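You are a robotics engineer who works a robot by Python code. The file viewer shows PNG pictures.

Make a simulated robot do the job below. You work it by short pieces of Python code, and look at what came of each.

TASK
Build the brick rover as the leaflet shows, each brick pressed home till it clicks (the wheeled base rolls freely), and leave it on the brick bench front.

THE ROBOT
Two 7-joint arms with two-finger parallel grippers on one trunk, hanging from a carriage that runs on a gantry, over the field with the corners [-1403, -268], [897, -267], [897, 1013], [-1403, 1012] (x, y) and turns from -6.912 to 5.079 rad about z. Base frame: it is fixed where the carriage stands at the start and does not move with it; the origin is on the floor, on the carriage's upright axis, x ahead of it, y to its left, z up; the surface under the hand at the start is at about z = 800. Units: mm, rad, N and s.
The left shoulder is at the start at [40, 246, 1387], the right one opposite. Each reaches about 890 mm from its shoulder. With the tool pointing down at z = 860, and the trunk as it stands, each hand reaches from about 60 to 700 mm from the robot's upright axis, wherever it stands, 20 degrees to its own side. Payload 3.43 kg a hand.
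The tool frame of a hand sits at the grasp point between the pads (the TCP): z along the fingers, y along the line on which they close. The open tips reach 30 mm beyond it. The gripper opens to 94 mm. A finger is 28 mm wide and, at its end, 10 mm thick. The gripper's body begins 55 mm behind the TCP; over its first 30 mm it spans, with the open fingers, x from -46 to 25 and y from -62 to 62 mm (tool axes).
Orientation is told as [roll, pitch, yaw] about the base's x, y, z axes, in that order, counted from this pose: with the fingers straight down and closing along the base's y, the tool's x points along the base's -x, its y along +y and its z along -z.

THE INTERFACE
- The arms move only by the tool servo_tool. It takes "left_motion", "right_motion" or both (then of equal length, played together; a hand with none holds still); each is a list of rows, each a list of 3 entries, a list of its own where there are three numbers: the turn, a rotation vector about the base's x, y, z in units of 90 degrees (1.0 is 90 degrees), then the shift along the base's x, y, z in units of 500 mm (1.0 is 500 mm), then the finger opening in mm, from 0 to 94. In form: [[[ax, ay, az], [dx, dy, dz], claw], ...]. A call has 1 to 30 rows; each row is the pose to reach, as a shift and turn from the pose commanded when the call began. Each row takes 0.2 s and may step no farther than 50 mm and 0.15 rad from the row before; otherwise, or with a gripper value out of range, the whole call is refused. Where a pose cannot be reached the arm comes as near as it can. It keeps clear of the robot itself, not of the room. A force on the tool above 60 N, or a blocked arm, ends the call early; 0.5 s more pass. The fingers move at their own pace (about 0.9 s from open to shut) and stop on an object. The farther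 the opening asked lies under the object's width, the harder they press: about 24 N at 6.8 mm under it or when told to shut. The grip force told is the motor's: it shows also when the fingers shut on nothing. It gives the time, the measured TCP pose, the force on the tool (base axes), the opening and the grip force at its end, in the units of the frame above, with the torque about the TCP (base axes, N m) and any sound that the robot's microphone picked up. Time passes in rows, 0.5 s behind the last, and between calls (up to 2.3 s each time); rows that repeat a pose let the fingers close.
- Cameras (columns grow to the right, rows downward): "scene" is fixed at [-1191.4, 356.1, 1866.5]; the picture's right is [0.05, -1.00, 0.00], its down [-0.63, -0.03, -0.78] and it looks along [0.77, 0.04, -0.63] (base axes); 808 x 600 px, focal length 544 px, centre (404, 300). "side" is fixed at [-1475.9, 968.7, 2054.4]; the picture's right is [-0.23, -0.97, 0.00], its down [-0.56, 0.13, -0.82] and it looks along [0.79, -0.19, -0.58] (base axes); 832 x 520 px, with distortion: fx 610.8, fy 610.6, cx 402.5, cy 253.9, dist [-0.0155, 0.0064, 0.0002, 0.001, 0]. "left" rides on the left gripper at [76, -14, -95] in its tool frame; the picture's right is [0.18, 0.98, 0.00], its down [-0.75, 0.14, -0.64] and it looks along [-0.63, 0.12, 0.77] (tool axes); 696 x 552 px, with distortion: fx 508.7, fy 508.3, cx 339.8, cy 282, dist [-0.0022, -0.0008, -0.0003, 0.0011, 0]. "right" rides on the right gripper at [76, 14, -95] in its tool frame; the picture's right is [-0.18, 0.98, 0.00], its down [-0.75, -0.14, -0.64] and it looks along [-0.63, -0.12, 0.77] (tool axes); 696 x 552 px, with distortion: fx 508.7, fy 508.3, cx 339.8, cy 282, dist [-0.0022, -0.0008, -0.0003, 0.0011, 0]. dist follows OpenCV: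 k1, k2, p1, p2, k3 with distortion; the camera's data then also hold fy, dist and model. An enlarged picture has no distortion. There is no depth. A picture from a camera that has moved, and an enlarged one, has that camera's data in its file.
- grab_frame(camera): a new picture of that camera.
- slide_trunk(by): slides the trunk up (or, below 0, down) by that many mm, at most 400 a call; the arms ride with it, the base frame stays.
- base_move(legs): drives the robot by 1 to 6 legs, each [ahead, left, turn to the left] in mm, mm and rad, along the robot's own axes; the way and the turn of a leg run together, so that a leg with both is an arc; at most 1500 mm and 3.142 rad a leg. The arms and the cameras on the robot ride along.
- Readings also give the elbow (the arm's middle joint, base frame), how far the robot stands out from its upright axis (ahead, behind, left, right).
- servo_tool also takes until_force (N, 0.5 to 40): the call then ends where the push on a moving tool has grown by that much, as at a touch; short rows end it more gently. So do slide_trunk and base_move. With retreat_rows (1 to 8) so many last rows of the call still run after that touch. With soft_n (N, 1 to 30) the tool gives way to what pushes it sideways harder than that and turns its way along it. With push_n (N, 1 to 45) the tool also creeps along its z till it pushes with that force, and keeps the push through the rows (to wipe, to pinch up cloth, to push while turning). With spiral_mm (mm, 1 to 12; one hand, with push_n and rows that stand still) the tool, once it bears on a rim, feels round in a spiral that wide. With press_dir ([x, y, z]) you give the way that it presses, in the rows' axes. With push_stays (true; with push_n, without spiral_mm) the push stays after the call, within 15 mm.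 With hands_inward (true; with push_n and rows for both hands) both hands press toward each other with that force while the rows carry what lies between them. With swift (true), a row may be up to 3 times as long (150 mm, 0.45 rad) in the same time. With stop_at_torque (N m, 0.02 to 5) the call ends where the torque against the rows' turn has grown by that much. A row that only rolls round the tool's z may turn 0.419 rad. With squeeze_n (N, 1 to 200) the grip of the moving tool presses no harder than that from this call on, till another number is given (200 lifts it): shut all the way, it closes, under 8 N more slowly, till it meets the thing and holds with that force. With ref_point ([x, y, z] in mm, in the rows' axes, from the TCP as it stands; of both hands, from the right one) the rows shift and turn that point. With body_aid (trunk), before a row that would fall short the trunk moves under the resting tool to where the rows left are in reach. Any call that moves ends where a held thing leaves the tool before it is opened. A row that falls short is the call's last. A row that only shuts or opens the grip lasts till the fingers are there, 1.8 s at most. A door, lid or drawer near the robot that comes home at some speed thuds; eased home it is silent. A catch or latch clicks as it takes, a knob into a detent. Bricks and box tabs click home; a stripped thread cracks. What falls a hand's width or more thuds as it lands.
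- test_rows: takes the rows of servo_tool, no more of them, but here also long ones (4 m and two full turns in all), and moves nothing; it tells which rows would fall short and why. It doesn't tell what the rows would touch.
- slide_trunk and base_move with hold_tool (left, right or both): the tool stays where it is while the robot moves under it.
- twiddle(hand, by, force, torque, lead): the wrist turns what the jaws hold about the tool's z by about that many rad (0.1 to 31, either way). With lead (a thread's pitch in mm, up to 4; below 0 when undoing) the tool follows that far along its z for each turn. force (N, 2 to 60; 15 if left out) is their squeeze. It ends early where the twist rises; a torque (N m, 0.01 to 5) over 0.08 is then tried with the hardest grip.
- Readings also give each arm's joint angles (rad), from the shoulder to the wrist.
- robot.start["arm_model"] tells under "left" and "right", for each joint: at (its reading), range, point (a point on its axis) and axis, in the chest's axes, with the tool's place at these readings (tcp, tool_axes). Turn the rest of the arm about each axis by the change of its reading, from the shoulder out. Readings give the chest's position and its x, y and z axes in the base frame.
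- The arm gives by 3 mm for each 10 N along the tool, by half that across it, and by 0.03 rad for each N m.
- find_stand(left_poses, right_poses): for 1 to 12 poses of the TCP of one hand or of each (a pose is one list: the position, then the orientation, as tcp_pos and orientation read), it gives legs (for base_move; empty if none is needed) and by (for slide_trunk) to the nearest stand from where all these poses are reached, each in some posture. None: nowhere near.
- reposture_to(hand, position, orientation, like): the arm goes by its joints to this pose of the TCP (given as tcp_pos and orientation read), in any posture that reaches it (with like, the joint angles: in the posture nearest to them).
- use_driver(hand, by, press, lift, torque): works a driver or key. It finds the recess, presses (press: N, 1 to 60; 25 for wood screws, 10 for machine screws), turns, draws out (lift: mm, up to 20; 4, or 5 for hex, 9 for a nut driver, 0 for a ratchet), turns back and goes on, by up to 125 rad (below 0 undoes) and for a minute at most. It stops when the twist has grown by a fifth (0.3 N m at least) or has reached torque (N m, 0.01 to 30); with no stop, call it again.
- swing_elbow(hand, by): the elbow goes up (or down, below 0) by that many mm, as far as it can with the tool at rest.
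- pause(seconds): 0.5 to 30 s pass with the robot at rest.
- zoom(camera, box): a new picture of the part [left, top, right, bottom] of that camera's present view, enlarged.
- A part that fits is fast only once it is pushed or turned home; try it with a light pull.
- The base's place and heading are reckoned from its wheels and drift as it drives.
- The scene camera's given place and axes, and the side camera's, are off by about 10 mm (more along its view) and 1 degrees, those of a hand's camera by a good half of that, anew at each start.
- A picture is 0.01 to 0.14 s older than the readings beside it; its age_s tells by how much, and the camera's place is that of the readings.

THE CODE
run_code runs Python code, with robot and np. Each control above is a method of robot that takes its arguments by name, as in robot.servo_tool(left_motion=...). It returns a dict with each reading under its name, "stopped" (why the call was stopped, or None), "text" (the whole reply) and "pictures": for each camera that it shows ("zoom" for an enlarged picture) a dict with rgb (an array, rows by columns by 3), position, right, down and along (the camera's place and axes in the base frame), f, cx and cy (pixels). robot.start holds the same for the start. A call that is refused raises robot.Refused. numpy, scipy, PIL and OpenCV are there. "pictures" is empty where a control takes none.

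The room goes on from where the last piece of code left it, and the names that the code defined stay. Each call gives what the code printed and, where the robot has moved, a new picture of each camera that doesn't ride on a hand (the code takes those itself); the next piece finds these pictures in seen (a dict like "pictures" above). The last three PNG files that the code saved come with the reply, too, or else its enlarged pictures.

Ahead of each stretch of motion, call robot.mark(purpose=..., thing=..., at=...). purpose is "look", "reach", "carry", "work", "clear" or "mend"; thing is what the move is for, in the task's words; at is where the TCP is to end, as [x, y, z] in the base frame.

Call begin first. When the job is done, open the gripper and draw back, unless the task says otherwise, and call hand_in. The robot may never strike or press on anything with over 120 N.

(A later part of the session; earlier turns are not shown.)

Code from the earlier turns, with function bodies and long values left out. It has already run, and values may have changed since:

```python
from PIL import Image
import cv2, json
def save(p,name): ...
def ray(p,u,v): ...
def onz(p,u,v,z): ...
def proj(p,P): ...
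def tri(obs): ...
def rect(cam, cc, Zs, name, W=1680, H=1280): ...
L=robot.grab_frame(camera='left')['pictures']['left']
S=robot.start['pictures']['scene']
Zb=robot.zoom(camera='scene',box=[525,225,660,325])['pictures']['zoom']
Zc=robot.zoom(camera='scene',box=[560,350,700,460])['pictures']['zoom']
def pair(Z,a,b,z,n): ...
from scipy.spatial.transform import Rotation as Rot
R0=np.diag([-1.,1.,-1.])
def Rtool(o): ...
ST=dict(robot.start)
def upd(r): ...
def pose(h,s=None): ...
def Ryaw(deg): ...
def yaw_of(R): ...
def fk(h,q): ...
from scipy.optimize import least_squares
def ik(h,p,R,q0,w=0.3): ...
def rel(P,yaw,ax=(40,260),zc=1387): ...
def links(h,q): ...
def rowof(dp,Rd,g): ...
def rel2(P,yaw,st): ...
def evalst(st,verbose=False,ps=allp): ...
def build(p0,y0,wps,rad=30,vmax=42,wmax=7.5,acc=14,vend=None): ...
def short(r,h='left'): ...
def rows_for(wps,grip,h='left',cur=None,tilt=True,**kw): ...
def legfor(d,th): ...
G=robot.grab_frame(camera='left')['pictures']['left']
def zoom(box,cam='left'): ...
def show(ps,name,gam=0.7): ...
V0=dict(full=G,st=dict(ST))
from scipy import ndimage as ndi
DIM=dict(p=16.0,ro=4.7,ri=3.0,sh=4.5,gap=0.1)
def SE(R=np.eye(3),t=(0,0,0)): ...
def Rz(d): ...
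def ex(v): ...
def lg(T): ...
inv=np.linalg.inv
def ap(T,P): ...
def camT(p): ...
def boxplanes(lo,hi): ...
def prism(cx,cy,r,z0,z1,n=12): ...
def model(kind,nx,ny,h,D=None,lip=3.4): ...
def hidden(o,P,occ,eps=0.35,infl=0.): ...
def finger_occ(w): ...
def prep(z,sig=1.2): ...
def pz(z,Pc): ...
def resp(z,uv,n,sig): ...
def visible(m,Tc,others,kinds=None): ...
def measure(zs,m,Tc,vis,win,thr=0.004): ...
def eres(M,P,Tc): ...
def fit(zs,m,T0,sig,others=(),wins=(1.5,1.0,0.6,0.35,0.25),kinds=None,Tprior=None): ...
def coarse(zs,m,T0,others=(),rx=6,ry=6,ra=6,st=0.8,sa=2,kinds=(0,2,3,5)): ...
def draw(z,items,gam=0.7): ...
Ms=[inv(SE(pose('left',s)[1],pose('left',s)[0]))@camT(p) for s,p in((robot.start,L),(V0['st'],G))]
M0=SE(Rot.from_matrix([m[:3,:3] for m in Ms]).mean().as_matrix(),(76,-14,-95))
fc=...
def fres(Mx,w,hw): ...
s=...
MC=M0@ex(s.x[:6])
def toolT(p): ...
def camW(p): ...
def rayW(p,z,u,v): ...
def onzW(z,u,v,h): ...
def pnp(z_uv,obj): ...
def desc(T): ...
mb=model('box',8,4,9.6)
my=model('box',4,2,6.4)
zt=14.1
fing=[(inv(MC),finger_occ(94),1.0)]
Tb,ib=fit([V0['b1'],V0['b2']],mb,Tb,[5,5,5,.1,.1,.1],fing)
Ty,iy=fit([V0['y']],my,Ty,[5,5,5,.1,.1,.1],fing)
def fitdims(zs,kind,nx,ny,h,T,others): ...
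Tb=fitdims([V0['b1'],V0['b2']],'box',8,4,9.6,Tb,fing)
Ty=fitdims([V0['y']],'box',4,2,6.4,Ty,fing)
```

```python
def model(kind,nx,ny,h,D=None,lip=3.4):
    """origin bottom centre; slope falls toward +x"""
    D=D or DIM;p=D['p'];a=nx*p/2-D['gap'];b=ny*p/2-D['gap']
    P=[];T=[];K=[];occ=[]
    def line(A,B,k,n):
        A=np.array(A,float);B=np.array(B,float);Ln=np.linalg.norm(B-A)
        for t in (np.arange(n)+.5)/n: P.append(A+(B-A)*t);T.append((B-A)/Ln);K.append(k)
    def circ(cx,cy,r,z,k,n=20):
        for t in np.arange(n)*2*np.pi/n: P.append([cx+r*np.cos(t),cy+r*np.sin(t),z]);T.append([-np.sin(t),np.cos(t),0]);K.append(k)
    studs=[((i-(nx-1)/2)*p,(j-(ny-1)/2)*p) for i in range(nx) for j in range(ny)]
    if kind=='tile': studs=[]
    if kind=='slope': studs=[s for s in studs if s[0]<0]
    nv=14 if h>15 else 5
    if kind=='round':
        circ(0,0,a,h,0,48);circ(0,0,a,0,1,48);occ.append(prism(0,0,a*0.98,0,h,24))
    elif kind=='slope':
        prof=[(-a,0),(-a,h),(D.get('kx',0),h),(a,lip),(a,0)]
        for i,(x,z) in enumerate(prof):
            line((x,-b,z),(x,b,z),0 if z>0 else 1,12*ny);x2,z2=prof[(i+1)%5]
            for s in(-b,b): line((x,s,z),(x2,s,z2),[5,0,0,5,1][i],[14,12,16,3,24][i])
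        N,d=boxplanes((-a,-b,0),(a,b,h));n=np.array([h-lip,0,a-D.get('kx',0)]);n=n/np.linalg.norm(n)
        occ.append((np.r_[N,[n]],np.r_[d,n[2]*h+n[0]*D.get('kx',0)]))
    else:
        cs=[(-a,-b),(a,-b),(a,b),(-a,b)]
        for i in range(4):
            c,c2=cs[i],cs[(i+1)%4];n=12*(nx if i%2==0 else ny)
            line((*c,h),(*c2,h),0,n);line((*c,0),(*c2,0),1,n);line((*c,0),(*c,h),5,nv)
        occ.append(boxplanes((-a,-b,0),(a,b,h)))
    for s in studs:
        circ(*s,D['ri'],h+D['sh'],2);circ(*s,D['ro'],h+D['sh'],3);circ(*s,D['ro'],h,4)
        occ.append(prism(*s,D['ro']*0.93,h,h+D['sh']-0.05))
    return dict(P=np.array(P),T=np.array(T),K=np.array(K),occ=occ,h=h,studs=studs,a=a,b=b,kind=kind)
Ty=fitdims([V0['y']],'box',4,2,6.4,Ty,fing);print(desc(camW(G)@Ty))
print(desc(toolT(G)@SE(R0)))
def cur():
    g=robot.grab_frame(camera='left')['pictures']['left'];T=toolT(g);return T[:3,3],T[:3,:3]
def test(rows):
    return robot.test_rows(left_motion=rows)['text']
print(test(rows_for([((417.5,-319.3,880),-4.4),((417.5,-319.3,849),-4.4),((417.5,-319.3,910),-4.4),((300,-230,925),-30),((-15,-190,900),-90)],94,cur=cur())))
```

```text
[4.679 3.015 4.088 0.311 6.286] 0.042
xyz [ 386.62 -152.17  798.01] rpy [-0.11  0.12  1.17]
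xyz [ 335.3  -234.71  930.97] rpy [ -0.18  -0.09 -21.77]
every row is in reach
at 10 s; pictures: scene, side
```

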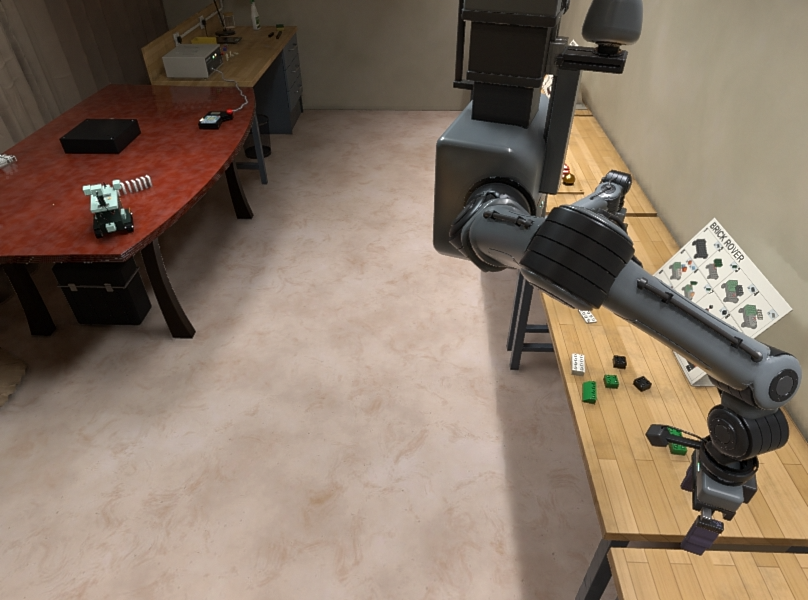

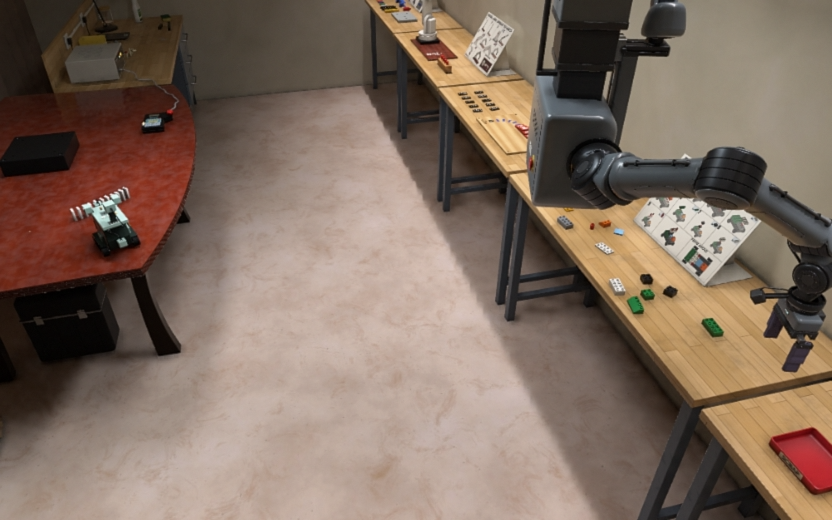

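```python
DIM.update(ro=4.65,ri=2.96,sh=4.12,gap=0.28)
mb=model('box',8,4,10.0);my=model('box',4,2,6.4)
LOG=[]
def go(wps,grip,purpose,thing,extra=None,call={},**kw):
    c=cur();rows=rows_for(wps,grip,cur=c,**kw)
    if extra: rows+=[[rows[-1][0],rows[-1][1],float(g)] for g in extra]
    robot.mark(purpose=purpose,thing=thing,at=[round(float(x),1) for x in wps[-1][0]])
    r=upd(robot.servo_tool(left_motion=rows,**call));short(r)
    c2=cur();print('  rows',len(rows),'miss',(c2[0]-wps[-1][0]).round(2),desc(SE(c2[1]@R0,c2[0])))
    LOG.append(dict(wps=wps,c0=c,c1=c2,r={k:v for k,v in r.items() if k!='pictures'}))
    return r
def view():
    g=robot.grab_frame(camera='left')['pictures']['left'];return dict(full=g,st=dict(ST),C=camW(g),zs=[])
def cover(V,m,Tc,vis=None,mx=190,mg=12):
    """zooms that cover the part"""
    g=V['full'];Pc=ap(Tc,m['P'] if vis is None else m['P'][vis]);uv=pz(g,Pc)
    uv=uv[(uv[:,0]>0)&(uv[:,0]<696)&(uv[:,1]>0)&(uv[:,1]<420)]
    lo=np.maximum(uv.min(0)-mg,0);hi=np.minimum(uv.max(0)+mg,[696,552]);W,H=hi-lo;my_=mx*0.79
    nx=int(np.ceil((W-16)/(mx-16)));ny=int(np.ceil((H-16)/(my_-16)));w=(W+16*(nx-1))/nx;h=(H+16*(ny-1))/ny
    w2=max(w,h/0.79,116);h2=w2*0.79;zs=[]
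    for i in range(nx):
        for j in range(ny):
            c=lo+[i*(w-16)+w/2,j*(h-16)+h/2];c=np.clip(c,[w2/2,h2/2],[696-w2/2,552-h2/2])
            b=[c[0]-w2/2,c[1]-h2/2,c[0]+w2/2,c[1]+h2/2]
            if ((uv[:,0]>b[0])&(uv[:,0]<b[2])&(uv[:,1]>b[1])&(uv[:,1]<b[3])).sum()>5: zs.append(zoom(b))
    return zs
def mosaic(zs,items,name,wmax=1100,gam=0.7):
    lo=np.min([[-z['cx']/z['f'],-z['cy']/z['f']] for z in zs],0);hi=np.max([[(696-z['cx'])/z['f'],(549-z['cy'])/z['f']] for z in zs],0)
    f=min(wmax/(hi-lo)[0],0.8*wmax/(hi-lo)[1],zs[0]['f']);W,H=((hi-lo)*f).astype(int);out=np.zeros((H,W,3),np.uint8)
    o=dict(f=f,cx=-lo[0]*f,cy=-lo[1]*f)
    for z in zs:
        k=f/z['f'];A=np.array([[k,0,o['cx']-k*z['cx']],[0,k,o['cy']-k*z['cy']]])
        src=cv2.GaussianBlur(np.asarray(z['rgb']),(0,0),max(0.01,0.4/k-0.3))
        w=cv2.warpAffine(src,A,(W,H));mk=cv2.warpAffine(np.full((549,696),255,np.uint8),A,(W,H))==255;out[mk]=w[mk]
    o['rgb']=out;im=draw(o,items,gam)
    if name: Image.fromarray(im).save(name)
    return im
def fingers(V): return [(inv(MC),finger_occ(V['st']['left_grip_width']),1.0)]
def locate(V,m,Tw,others=(),search=None,sig=(3,3,3,.02,.02,.1),kinds=None,name=None,wins=(1.0,0.6,0.35,0.25)):
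    Tc=inv(V['C'])@Tw;oth=fingers(V)+list(others)
    zs=cover(V,m,Tc,mg=12+(3*search[0] if search else 0))
    T0=coarse(zs,m,Tc,oth,*search) if search else Tc
    T,i=fit(zs,m,T0,sig,oth,kinds=kinds,wins=wins);i.update(zs=zs,Tc=T,m=m,oth=oth,W=V['C']@T)
    print('  ',name,desc(i['W']),'n %d/%d med %.3f inl %.2f'%(i['n'],i['nv'],i['med'],i['inl']),'sd',i['sd'][:3].round(2))
    return i
def pic(infos,name,**kw):
    return mosaic([z for i in infos for z in i['zs']],[(i['m'],i['Tc'],i['vis'],c) for i,c in zip(infos,[(255,0,0),(0,255,255),(255,255,0),(255,0,255),(0,0,255)]*3)],name,**kw)
V0['C']=camW(G)
Tb,ib=fit([V0['b1'],V0['b2']],mb,Tb,[5,5,5,.1,.1,.1],fing,wins=(0.4,0.25));BW=V0['C']@Tb;print(desc(BW))
OBS=[('base0',G,Tb,ib['sd'])]
r=go([((417.5,-319.3,885),-4.4)],94,'reach','wheeled base')
V=view();i=locate(V,mb,BW,search=(4,4,2),name='base');pic([i],'a.png');save(V['full'],'h.png')
```

```text
xyz [ 417.48 -319.29  819.49] rpy [ 0.05  0.03 -4.41]
t 11.9 stop None pos [417.5, -318.7, 884.4] ori [-0.003, -0.002, -0.077] F [-0.3, 0.3, -0.4] T [0.0, -0.01, 0.01] grip 94.0 0.0 q [0.251, 0.38, 0.937, 1.145, 0.476, -1.597, 0.37] chest z 1387.9
  > left joints allow a turn about the tool's z of: [5.76, -4.712]
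  rows 6 miss [-0.72  0.18 -0.21] xyz [ 416.78 -319.12  884.79] rpy [-0.13 -0.09 -4.42]
   base xyz [ 416.88 -319.06  819.45] rpy [ 0.16 -0.07 -4.37] n 1063/1998 med 0.048 inl 0.77 sd [0.07 0.02 0.11]
at 12 s; pictures: scene, side, a.png, h.png
```

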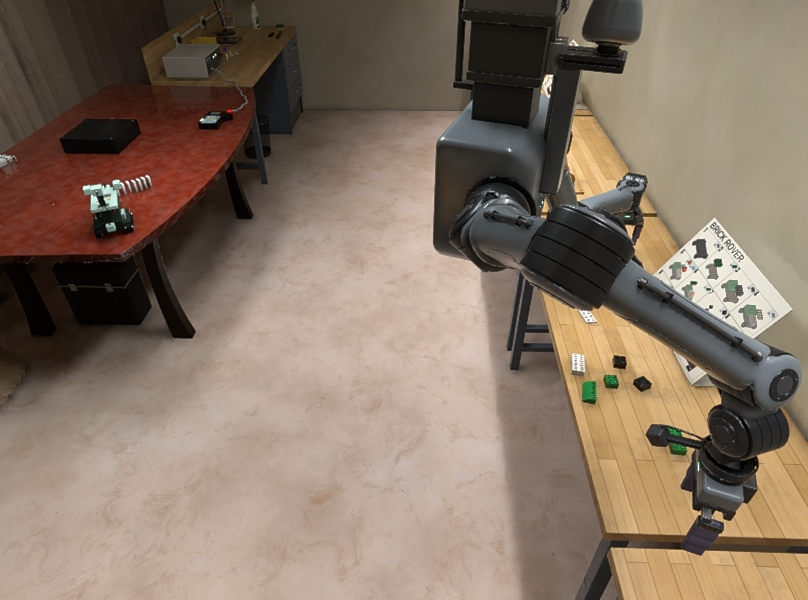

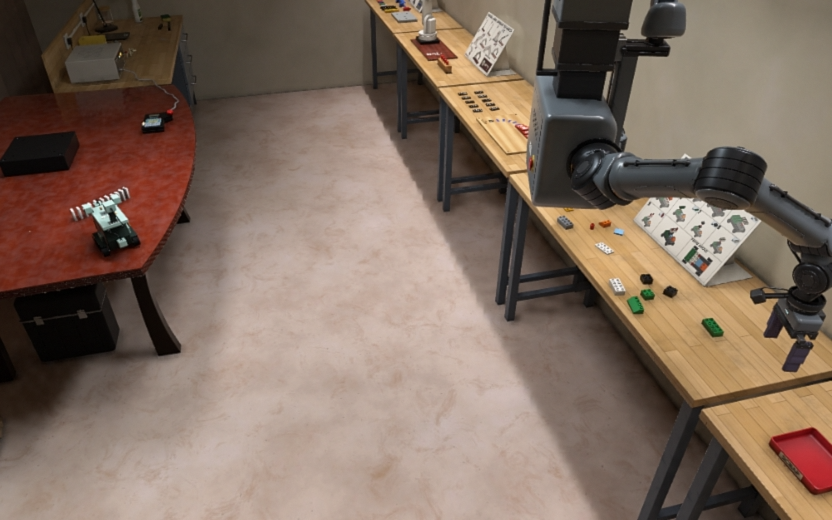

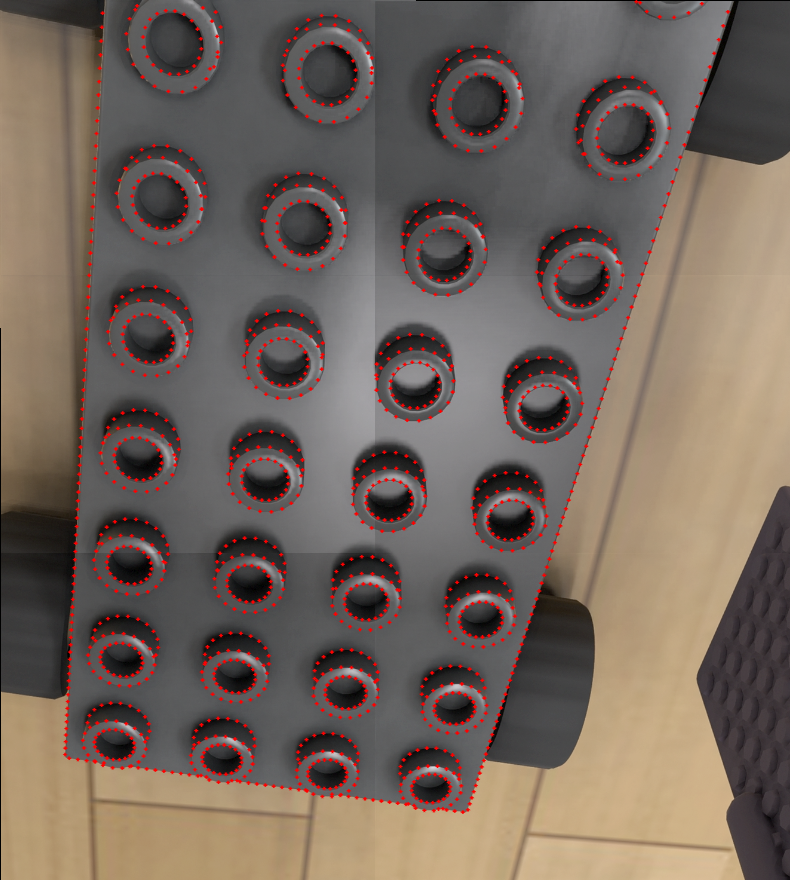

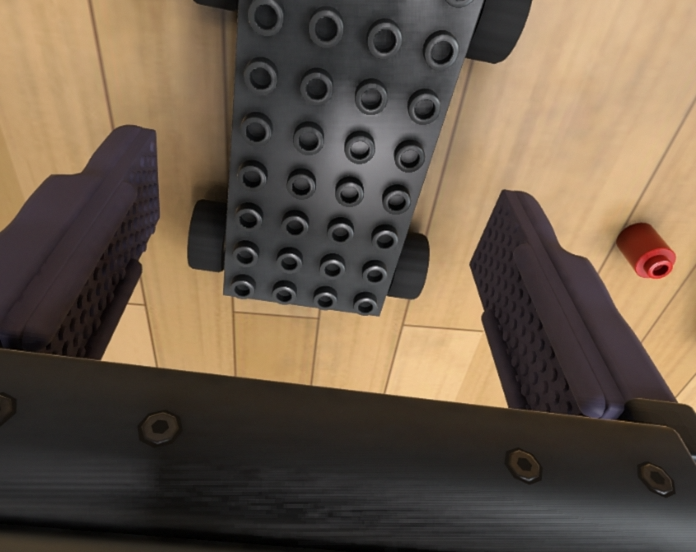

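```python
BW=i['W'];OBS.append(('base0',V['full'],i['Tc'],i['sd']))
ZT=799.0
YW=V0['C']@Ty
zr=zoom([600,210,696,290]);save(zr,'b.png')
# correct scene camera with known points
objp=[ap(BW,[-56,24,14.1]),ap(BW,[56,24,14.1]),ap(BW,[-56,-24,14.1]),ap(BW,[56,-24,14.1]),ap(YW,[-24,8,10.5]),ap(YW,[24,8,10.5]),ap(YW,[-24,-8,10.5]),ap(YW,[24,-8,10.5])]
imp=np.array([(518,190),(483,85),(606,195),(567,90),(249,224),(232,177),(277,225),(259,177)],float)
TS0=camT(Zb)
s=least_squares(lambda u:np.r_[(pz(Zb,ap(inv(TS0@ex(u)),objp))-imp).ravel()/1.0,u[:3]/[10,10,25],u[3:]/0.017],np.zeros(6));print(s.x.round(3),s.fun.round(1));TS=TS0@ex(s.x)
def sonz(Z,u,v,h):
    d=TS[:3,:3]@np.array([(u-Z['cx'])/Z['f'],(v-Z['cy'])/Z['f'],1]);return TS[:3,3]+d*(h-TS[2,3])/d[2]
mbr=model('box',4,2,19.2);m22=model('box',2,2,19.2);mtile=model('tile',2,2,6.4);mos=model('slope',2,2,19.2);mgs=model('slope',2,4,19.2);mrd=model('round',1,1,19.2)
PARTS={}
def frompair(n,m,Z,a,b,la,lb):
    h=ZT+la[2];A=sonz(Z,*a,h);B=sonz(Z,*b,h);d=B-A;dl=np.array(lb,float)-la
    yaw=np.degrees(np.arctan2(d[1],d[0])-np.arctan2(dl[1],dl[0]));T=SE(Rz(yaw));T[:3,3]=(A+B)/2-Rz(yaw)@((np.array(la,float)+lb)/2)
    Tc,ii=fit([Z],m,inv(TS)@T,[4,4,.01,.001,.001,.2],wins=(2.5,1.8,1.5),kinds=(0,1,3,5))
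    PARTS[n]=dict(m=m,W=TS@Tc);print(n,desc(TS@Tc),round(np.linalg.norm(d)/np.linalg.norm(dl),3))
t_=23.3
frompair('g1',mbr,Zb,(178,119),(133,79),(-24,8,t_),(24,8,t_))
frompair('grey',mbr,Zb,(183,326),(158,275),(-24,8,t_),(24,8,t_))
frompair('wpl',my,Zb,(380,567),(338,507),(-24,8,10.5),(24,8,10.5))
frompair('orange',mos,Zb,(489,354),(460,357),(-8,-8,t_),(-8,8,t_))
frompair('blue',mtile,Zb,(552,466),(498,443),(-15.7,-15.7,6.4),(15.7,-15.7,6.4))
frompair('white',mbr,Zc,(107,95),(106,27),(-24,8,t_),(24,8,t_))
frompair('b1',m22,Zc,(337,57),(334,35),(-8,8,t_),(8,8,t_))
frompair('b2',m22,Zc,(477,182),(452,160),(-8,8,t_),(8,8,t_))
frompair('g22',m22,Zc,(293,166),(285,141),(-8,8,t_),(8,8,t_))
frompair('gs',mgs,Zc,(206,251),(204,176),(-8,24,t_),(-8,-24,t_))
frompair('g2',mbr,Zc,(657,524),(629,434),(-24,8,t_),(24,8,t_))
for n,uv in(('red1',(288,117)),('red2',(362,355))):
    P=sonz(Zb,*uv,ZT+t_);PARTS[n]=dict(m=mrd,W=SE(np.eye(3),(P[0],P[1],ZT)));print(n,P.round(1))
print('red1 by hand',onzW(V['full'],658,268,ZT+t_))
print('leaflet foot',sonz(Zb,686,381,ZT),sonz(Zc,738,196,ZT),'front edge',sonz(S,522,218,ZT),sonz(S,605,533,ZT))
```

```text
[ 6.745 -0.512 -1.309  0.013  0.006  0.014] [ 0.3  0.5  0.2  0.  -0.2  0.5 -0.4 -0.5  0.4 -0.1 -0.7  0.3  0.6 -1.1 -0.1  0.3  0.7 -0.1 -0.1  0.8  0.3  0.8]
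g1 xyz [ 477.06 -115.94  799.  ] rpy [ 0.03 -0.   23.41] 0.996
grey xyz [269.7  -88.93 799.  ] rpy [-0.02 -0.    5.91] 0.994
wpl xyz [  85.79 -152.44  799.  ] rpy [-0.03 -0.05 12.42] 0.999
orange xyz [ 230.24 -232.38  799.  ] rpy [-0.01 -0.08  9.75] 1.023
blue xyz [ 145.51 -237.93  799.  ] rpy [ 0.    0.   49.76] 0.942
white xyz [-130.23  -77.14  799.  ] rpy [ -0.02  -0.05 -11.19] 1.013
b1 xyz [-117.23 -192.73  799.  ] rpy [ -0.01  -0.05 -10.45] 0.988
b2 xyz [-195.41 -229.5   799.  ] rpy [ 0.   -0.   28.32] 0.989
g22 xyz [-190.31 -150.4   799.  ] rpy [ 0.    0.   -1.42] 1.019
gs xyz [-227.8   -85.57  799.  ] rpy [ 0.   -0.   77.84] 1.004
g2 xyz [-376.58 -252.77  799.  ] rpy [-0.01  0.08 -6.17] 0.986
red1 [ 454.6 -183.   822.3]
red2 [ 219.8 -173.7  822.3]
red1 by hand [ 451.75560083 -185.55601639  822.3       ]
leaflet foot [ 232.00988873 -354.11771332  799.        ] [-189.85127525 -361.12901129  799.        ] front edge [677.46769857 -36.26210183 799.        ] [-603.04104317  -33.65511429  799.        ]
at 12 s; pictures: b.png
```

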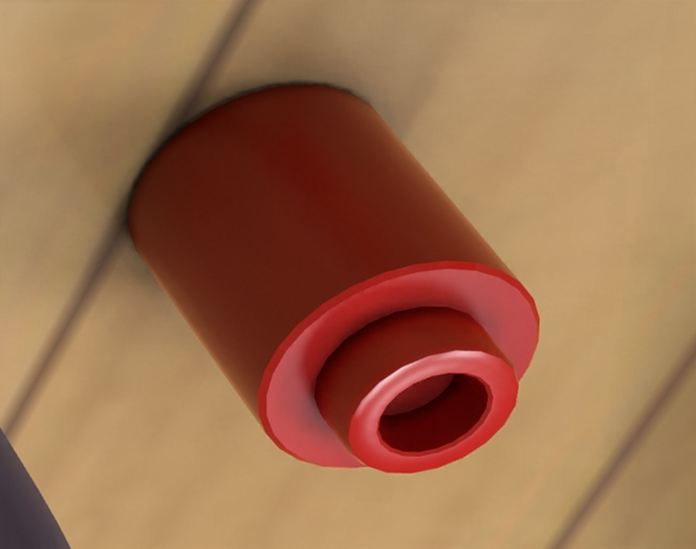

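```python
PARTS['blue']['W']=SE(Rz(49.8),(169.5,-258.1,ZT))
i2=locate(V,mrd,SE(np.eye(3),(451.8,-185.6,ZT)),search=(3,3,0),sig=(3,3,3,.002,.002,1e-4),name='red1');PARTS['red1']['W']=i2['W']
r=go([((BW[0,3],BW[1,3],846),-4.4)],lambda f:94-18*min(1,f*2),'reach','wheeled base',extra=[52],vmax=20,acc=8)
V=view();i=locate(V,mb,BW,search=(2,3,2),name='base held');HB=MC@i['Tc'];print('in tool',desc(HB));save(V['full'],'h.png')
```

```text
red1 xyz [ 453.85 -182.81  797.33] rpy [-0.01 -0.    0.  ] n 92/99 med 0.047 inl 0.75 sd [0.43 0.56 0.66]
t 13.8 stop None pos [417.0, -319.3, 845.4] ori [-0.003, -0.002, -0.077] F [-0.3, -0.5, -0.3] T [-0.01, 0.01, -0.01] grip 62.8 24.3 q [0.29, 0.377, 0.984, 1.012, 0.442, -1.47, 0.365] chest z 1387.9
  > left joints allow a turn about the tool's z of: [5.76, -4.538]
  rows 6 miss [ 0.42 -1.69  0.22] xyz [ 417.3  -320.75  846.22] rpy [-0.1  -0.03 -4.41]
   base held xyz [ 417.49 -320.77  819.56] rpy [ 0.06  0.09 -4.42] n 1314/1649 med 0.029 inl 0.87 sd [0.04 0.02 0.05]
in tool xyz [-0.18  0.04 26.66] rpy [-179.84   -0.12 -179.98]
at 14 s; pictures: scene, side, h.png
```

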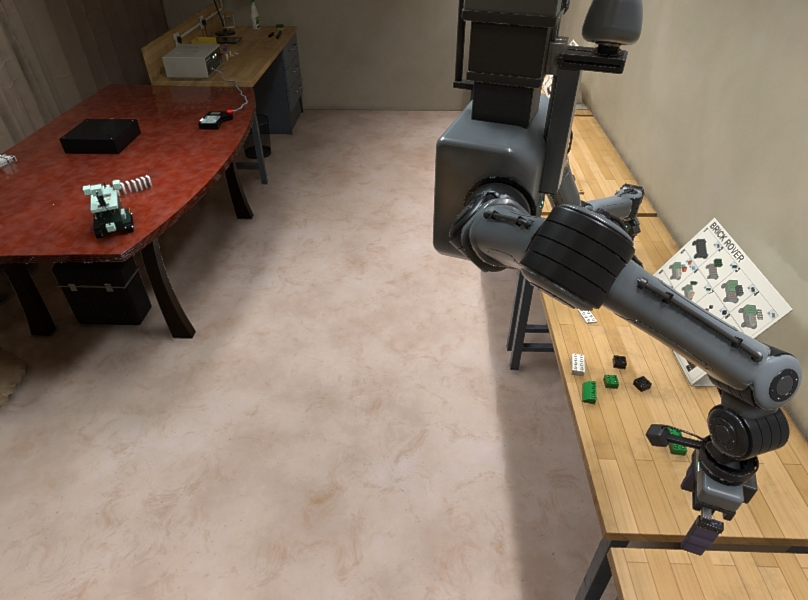

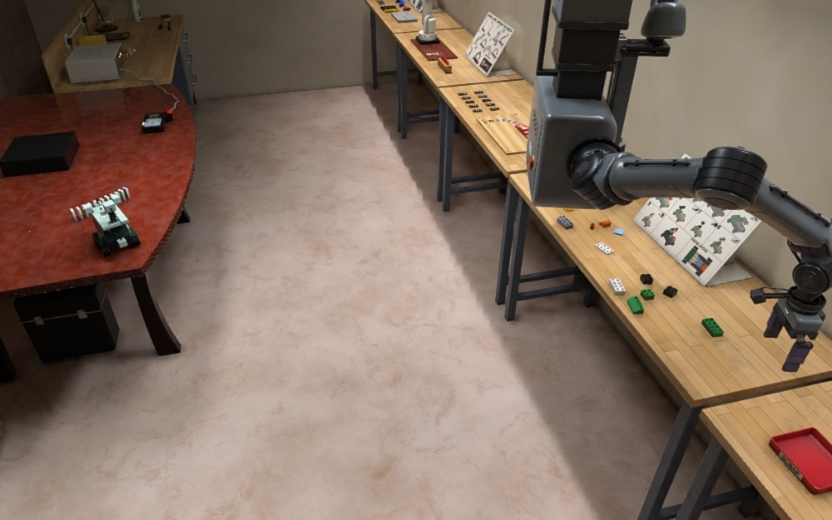

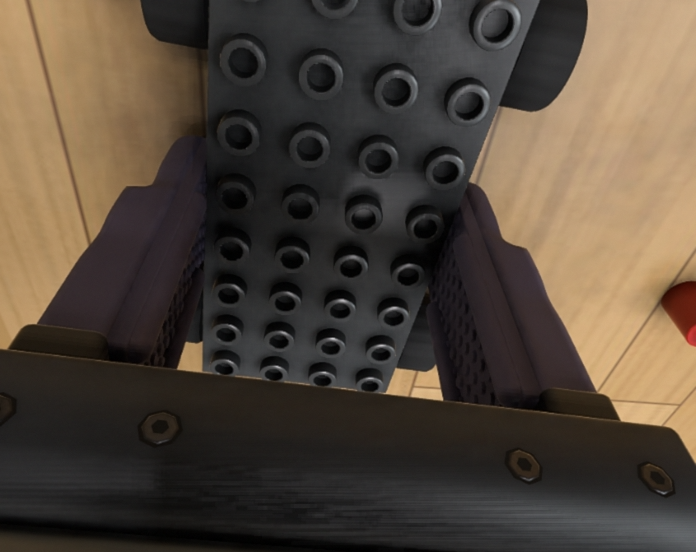

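```python
def cur():
    g=robot.grab_frame(camera='left')['pictures']['left'];T=toolT(g);p,R=pose('left')
    return (T[:3,3]+p)/2,Rot.from_matrix([T[:3,:3],R]).mean().as_matrix()
def view():
    g=robot.grab_frame(camera='left')['pictures']['left'];p,R=cur();return dict(full=g,st=dict(ST),C=SE(R,p)@MC,H=SE(R,p))
SITE=np.array([-18.,-185.])
p,R=cur()
r=go([((p[0],p[1],902),-4.4),((290,-235,905),-32),((*SITE,900),-90),((*SITE,851),-90)],52,'carry','wheeled base',rad=[35,120,35],vend=8)
V=view();i=locate(V,mb,V['H']@HB,name='base held');print('in tool',desc(MC@i['Tc']));save(V['full'],'h.png')
```

```text
t 17.8 stop stopped in row 18 (left hand): the held thing left the tool; the commanded pose is now the measured one pos [-21.1, -184.8, 865.0] ori [0.009, 0.004, -1.57] F [-0.3, 0.2, 0.3] T [0.0, -0.02, 0.01] grip 51.9 0.0 q [-0.342, 0.021, -0.016, 1.995, 0.108, -1.658, 0.255] chest z 1387.6
  > left joints allow a turn about the tool's z of: [2.793, -3.491]
  > stopped in row 18 (left hand): the held thing left the tool; the commanded pose is now the measured one
  rows 18 miss [-2.19  0.62 14.14] xyz [ -20.19 -184.38  865.14] rpy [  0.5    0.24 -89.97]
   base held xyz [ -19.93 -184.42  838.5 ] rpy [  0.73   0.4  -89.99] n 451/1453 med 0.100 inl 0.50 sd [0.15 0.07 0.19]
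in tool xyz [-0.15  0.03 26.64] rpy [-179.77   -0.16 -179.98]
at 18 s; pictures: scene, side, h.png
```

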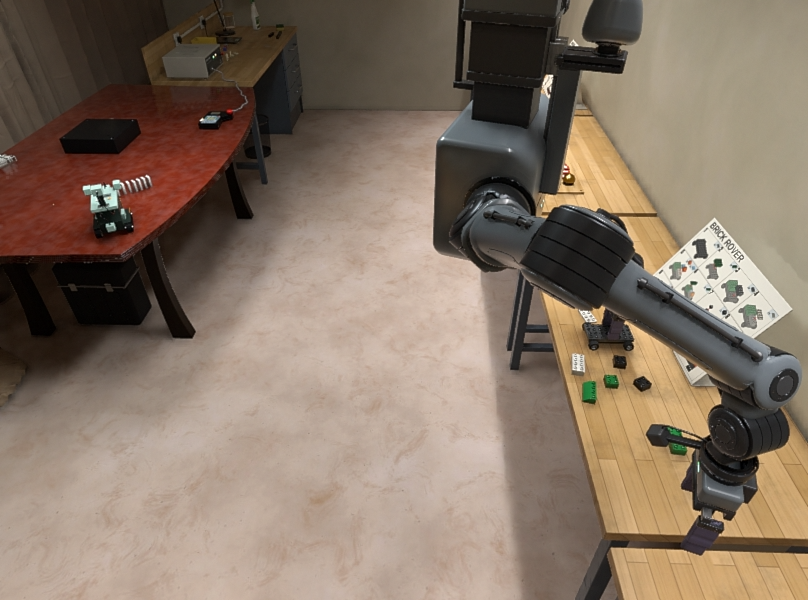

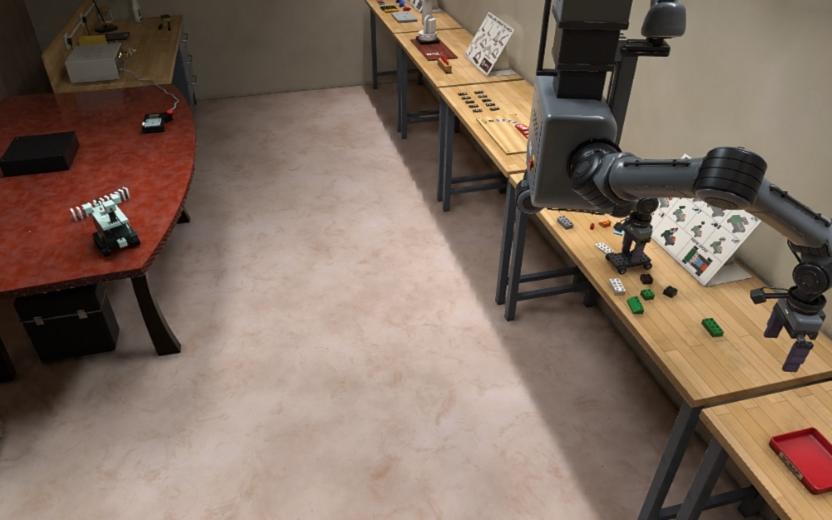

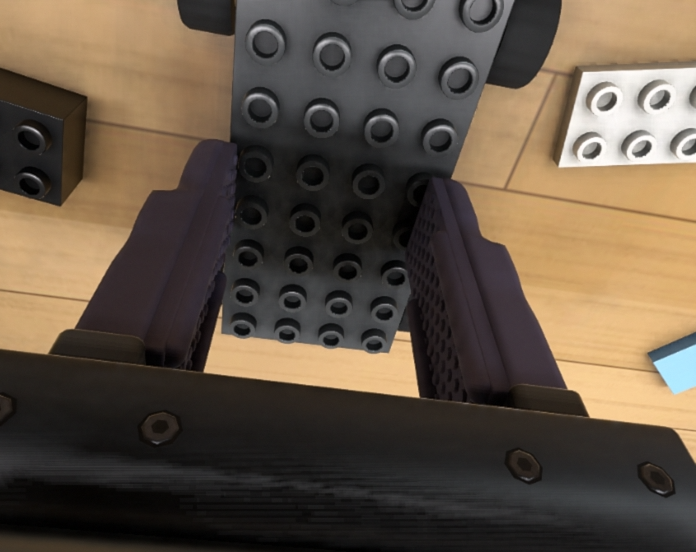

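```python
print(r['text'])
T0=SE(Rz(-90),(-20,-184,819.5))
i=locate(V,mb,T0,search=(7,6,6),name='base');print('in tool',desc(MC@i['Tc']))
i2=locate(V,my,PARTS['wpl']['W'],search=(6,6,4),name='wpl')
i3=locate(V,m22,PARTS['b1']['W'],search=(6,6,4),name='b1')
pic([i,i2,i3],'a.png',wmax=1400)
z=zoom([585,215,725,305],'side');save(z,'b.png')
```

```text
t: 17.8
left_tcp_pos: [-21.1, -184.8, 865.0]
left_orientation: [0.009, 0.004, -1.57]
left_wrist_force: [-0.3, 0.2, 0.3]
left_ft_torque: [0.0, -0.02, 0.01]
left_grip_width: 51.9
left_grip_force: 0.0
left_joint angles: [-0.342, 0.021, -0.016, 1.995, 0.108, -1.658, 0.255]
left_elbow: [101.6, 156.2, 1057.5]
right_tcp_pos: [-739.0, -62.5, 1127.7]
right_orientation: [-0.001, 0.0, -1.913]
right_wrist_force: [0.3, -0.5, -0.6]
right_ft_torque: [0.03, 0.02, 0.02]
right_grip_width: 94.3
right_grip_force: 0.0
right_joint angles: [-0.637, 2.243, 0.192, 1.827, -0.902, 0.374, 2.246]
right_elbow: [-697.0, 185.7, 1542.6]
left joints allow a turn about the tool's z of: [2.793, -3.491]
trunk travel left (down, up): [-621.0, 160.0]
robot x, y, heading: [-151.8, 200.4, -1.914]
stands out: [497.0, 100.0, 308.0, 588.0]
chest position: [-152.8, 199.2, 1387.6]
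chest axes: [[-0.3345, -0.9424, 0.0002], [0.9424, -0.3345, 0.0001], [0.0, 0.0002, 1.0]]
stopped in row 18 (left hand): the held thing left the tool; the commanded pose is now the measured one
   base xyz [ -17.24 -185.6   818.49] rpy [  0.14   0.19 -89.65] n 1384/1787 med 0.032 inl 0.88 sd [0.05 0.02 0.08]
in tool xyz [-1.41  2.54 46.67] rpy [179.64   0.05 179.68]
   wpl xyz [  84.86 -152.78  797.36] rpy [ 0.36  0.09 12.61] n 379/646 med 0.038 inl 0.90 sd [0.18 0.13 0.26]
   b1 xyz [-116.02 -193.46  797.38] rpy [  0.32  -0.23 -10.34] n 129/393 med 0.026 inl 0.88 sd [0.25 0.64 0.74]
at 18 s; pictures: a.png, b.png
```

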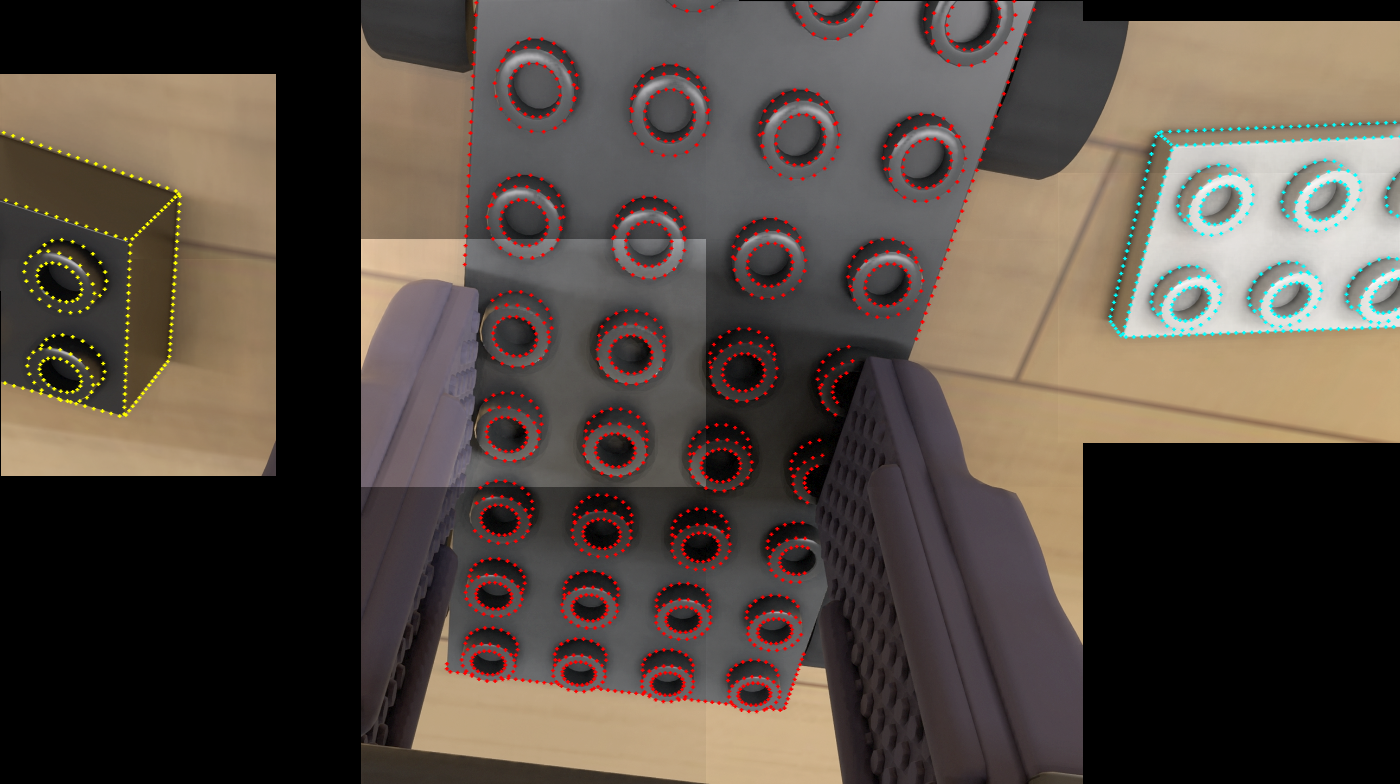

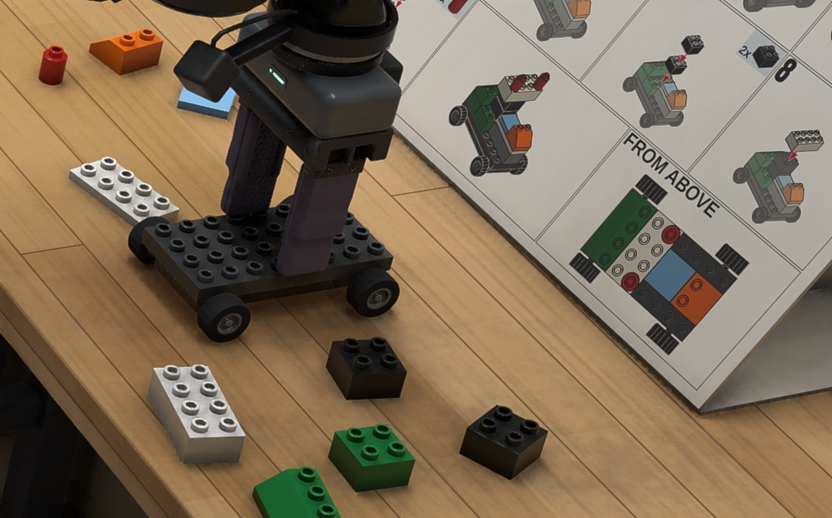

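```python
ZT=798.0
BW=i['W'].copy();PARTS['wpl']['W']=i2['W'];PARTS['b1']['W']=i3['W']
def flat(T,z=None):
    t=T[:3,3].copy()
    if z is not None: t[2]=z
    return SE(Rz(np.degrees(np.arctan2(T[1,0],T[0,0]))),t)
def yawT(T): return np.degrees(np.arctan2(T[1,0],T[0,0]))
for n in PARTS: PARTS[n]['W']=flat(PARTS[n]['W'],ZT)
W=PARTS['g1']['W'];p,R=cur()
r=go([((p[0],p[1],885),-90),((W[0,3],W[1,3],885),yawT(W)-90),((W[0,3],W[1,3],865),yawT(W)-90)],lambda f:52+28*min(1,max(0,(f-0.03)*3)),'reach','green 2x4 brick',rad=[30,40])
V=view();i=locate(V,mbr,W,search=(6,6,4),name='g1');pic([i],'a.png',wmax=800)
```

```text
t 21.7 stop None pos [477.1, -116.2, 865.5] ori [-0.008, -0.003, -1.163] F [-0.5, 0.2, -1.0] T [-0.01, -0.01, 0.0] grip 79.7 0.0 q [0.021, 0.192, 1.433, 1.449, 0.192, -1.648, -0.878] chest z 1388.3
  > left joints allow a turn about the tool's z of: [3.491, -4.887]
  rows 16 miss [ 0.44 -0.47  1.11] xyz [ 477.49 -116.41  866.11] rpy [ -0.46  -0.14 -66.66]
   g1 xyz [ 475.55 -115.98  797.22] rpy [ 0.07 -0.15 23.9 ] n 627/631 med 0.031 inl 0.90 sd [0.05 0.06 0.1 ]
at 22 s; pictures: scene, side, a.png
```

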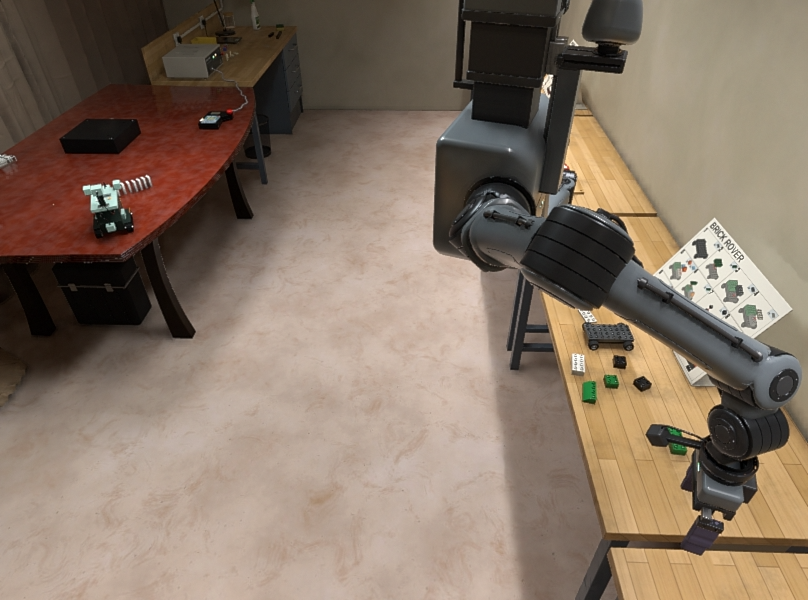

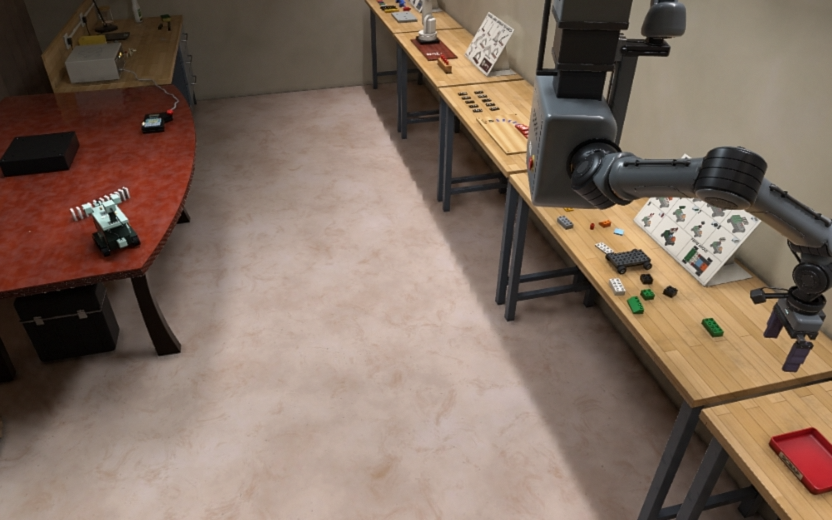

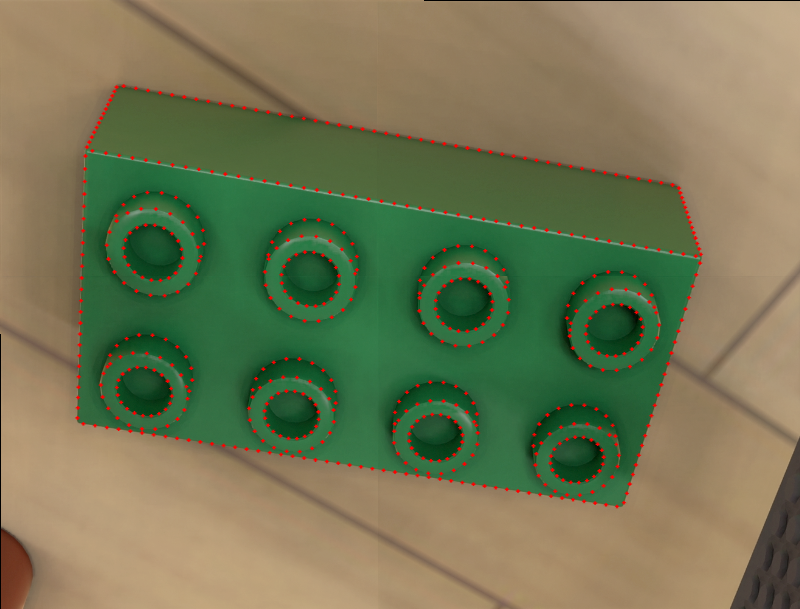

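```python
def grasp(n,i,yaw,tip,width,thing,dx=0.,pre=None):
    """dx: TCP shift along the hand's forward direction from the part's centre"""
    W=i['W'];f=Rz(yaw)[:,0];c=W[:3,3]+f*dx;c[2]+=30+tip
    g0=ST['left_grip_width'];pre=pre or g0
    r=go([(c,yaw)],pre,'reach',thing,extra=[max(0,width-11)],vmax=16,acc=8,vend=6)
    V=view();j=locate(V,PARTS[n]['m'],W,search=(2,3,2),name=n+' held');Hh=MC@j['Tc'];print('   in tool',desc(SE(R0)@Hh))
    return V,j,Hh
W=i['W'];V,j,HH=grasp('g1',i,yawT(W)-90,3.0,63.4,'green 2x4 brick',pre=80)
pic([j],'a.png',wmax=800)
```

```text
t 23.6 stop None pos [476.1, -116.9, 830.9] ori [0.0, -0.001, -1.155] F [-0.6, -0.9, 1.9] T [0.07, -0.03, 0.01] grip 63.2 23.7 q [0.03, 0.19, 1.433, 1.351, 0.188, -1.543, -0.867] chest z 1388.2
  > left joints allow a turn about the tool's z of: [4.887, -5.934]
  rows 6 miss [ 0.16 -1.21  0.04] xyz [ 475.72 -117.19  830.26] rpy [ -0.     0.04 -66.12]
   g1 held xyz [ 475.29 -116.02  797.43] rpy [ 0.18  0.03 23.78] n 568/577 med 0.031 inl 0.88 sd [0.07 0.08 0.09]
   in tool xyz [ -1.21   0.08 -32.83] rpy [ 0.14  0.03 89.9 ]
at 24 s; pictures: scene, side, a.png
```

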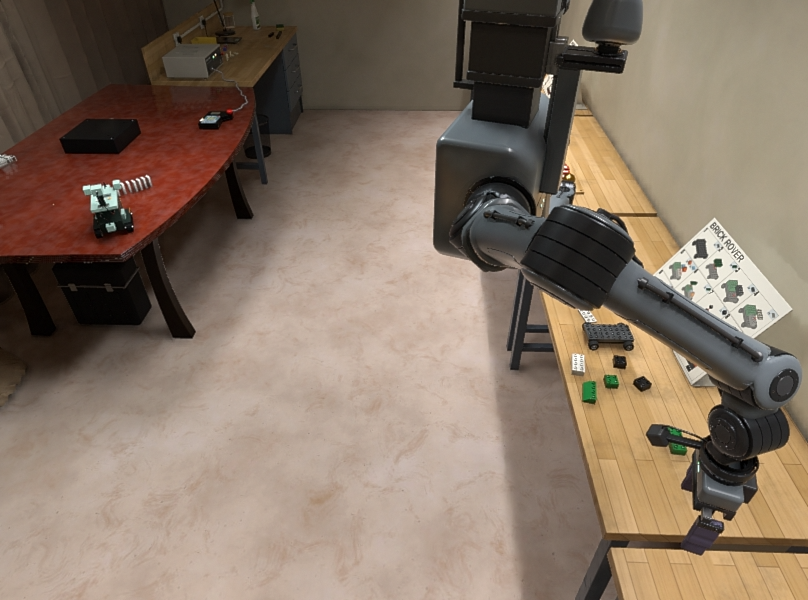

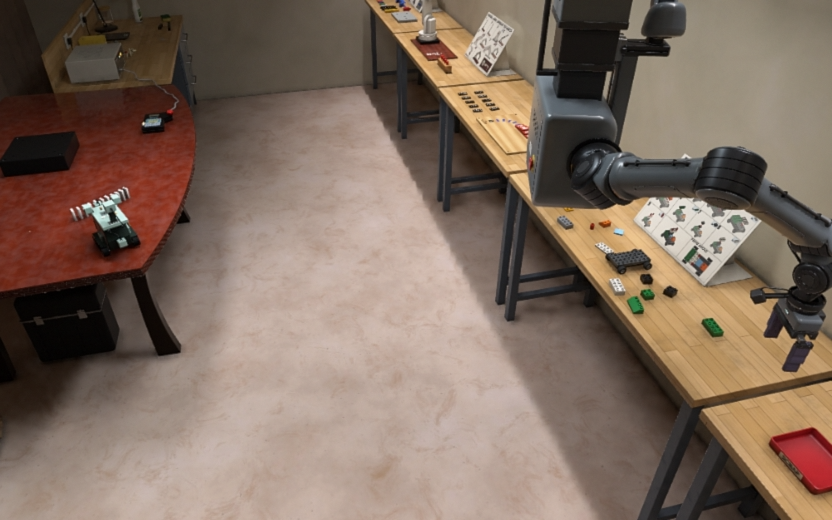

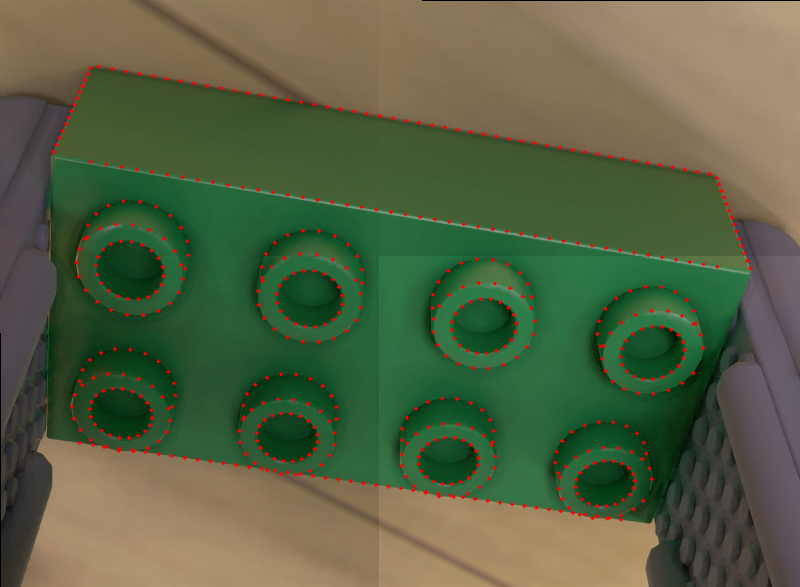

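```python
BUILT=[('base',mb,np.eye(4))]
def target_tool(Tloc,Hh,dz=0,B=None):
    return (BW if B is None else B)@SE(t=(0,0,dz))@Tloc@inv(Hh)
def pick_sym(Tloc,Hh,sym):
    best=None
    for a in range(0,360,sym):
        T=Tloc@SE(Rz(a));y=yaw_of(target_tool(T,Hh)[:3,:3]);d=abs((y+90+180)%360-180)
        if best is None or d<best[0]: best=(d,T)
    return best[1]
def assembly(built,kinds=None):
    P=[];T=[];K=[];occ=[]
    for n,m,Tl in built:
        P.append(ap(Tl,m['P']));T.append(m['T']@Tl[:3,:3].T);K.append(m['K'])
        for N,c in m['occ']:
            N2=N@Tl[:3,:3].T;occ.append((N2,c+N2@Tl[:3,3]))
    P=np.concatenate(P);T=np.concatenate(T);K=np.concatenate(K)
    # drop bottom edges of stacked parts (they lie on seams)
    return dict(P=P,T=T,K=K,occ=occ)
def both(V,n,Tloc,Hh,search=(2.4,2.4,2),name='a.png',wmax=1100):
    global BW
    m=PARTS[n]['m']
    j=locate(V,m,V['H']@Hh,sig=(2,2,2,.01,.01,.01) if m['kind']!='round' else (2,.3,2,.003,.02,1e-4),name=n+' held');Hn=MC@j['Tc']
    print('   in tool',desc(SE(R0)@Hn))
    A=assembly(BUILT)
    i=locate(V,A,flat(BW),others=[(j['Tc'],m['occ'],0.7)],search=search,sig=(3,3,3,.01,.01,.05),name='rover')
    E=inv(i['Tc']@SE(t=Tloc[:3,3]))@j['Tc']@SE(Tloc[:3,:3].T)
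    print('   brick off its seat (base axes):',desc(E))
    if name: pic([i,j],name,wmax=wmax)
    return i,j,Hn,E
def carry(n,Tloc,Hh,thing,zc,dz,grip,du=0,via=None):
    Tt=target_tool(SE(t=(du,0,0))@Tloc,Hh,dz,flat(BW));y=yaw_of(Tt[:3,:3]);p,R=cur();y0=yaw_of(R);y+=360*round((y0-y)/360);t=Tt[:3,3]
    wps=[((p[0],p[1],zc),y0)]+(via or [])+[((t[0],t[1],max(zc,t[2]+12)),y),(t,y)]
    return go(wps,grip,'carry',thing,rad=[28]+[80]*len(via or [])+[25],vend=7,vmax=38,acc=11)
TL=pick_sym(SE(Rz(90),(-48,0,10)),HH,180)
r=carry('g1',TL,HH,'green 2x4 brick',890,14,52)
V=view();i,j,HH,E=both(V,'g1',TL,HH);save(V['full'],'h.png')
```

```text
t 28.2 stop None pos [-16.7, -137.7, 876.8] ori [0.004, -0.003, -1.558] F [-0.8, -0.1, -0.4] T [0.03, 0.0, -0.02] grip 63.2 24.1 q [-0.464, 0.124, -0.169, 2.114, 0.403, -1.641, 0.159] chest z 1388.3
  > left joints allow a turn about the tool's z of: [3.316, -3.316]
  rows 19 miss [0.7  1.72 0.79] xyz [ -16.92 -137.01  876.11] rpy [  0.25  -0.15 -89.3 ]
   g1 held xyz [ -16.67 -136.12  843.19] rpy [-0.19 -0.26  0.61] n 554/577 med 0.038 inl 0.84 sd [0.07 0.08 0.1 ]
   in tool xyz [ -0.97   0.12 -32.92] rpy [-0.05 -0.01 89.91]
   rover xyz [ -15.98 -185.71  819.37] rpy [  0.09   0.1  -89.67] n 609/692 med 0.029 inl 0.87 sd [0.13 0.03 0.13]
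   brick off its seat (base axes): xyz [-1.63 -0.38 13.73] rpy [ 0.17 -0.3   0.28]
at 28 s; pictures: scene, side, a.png, h.png
```

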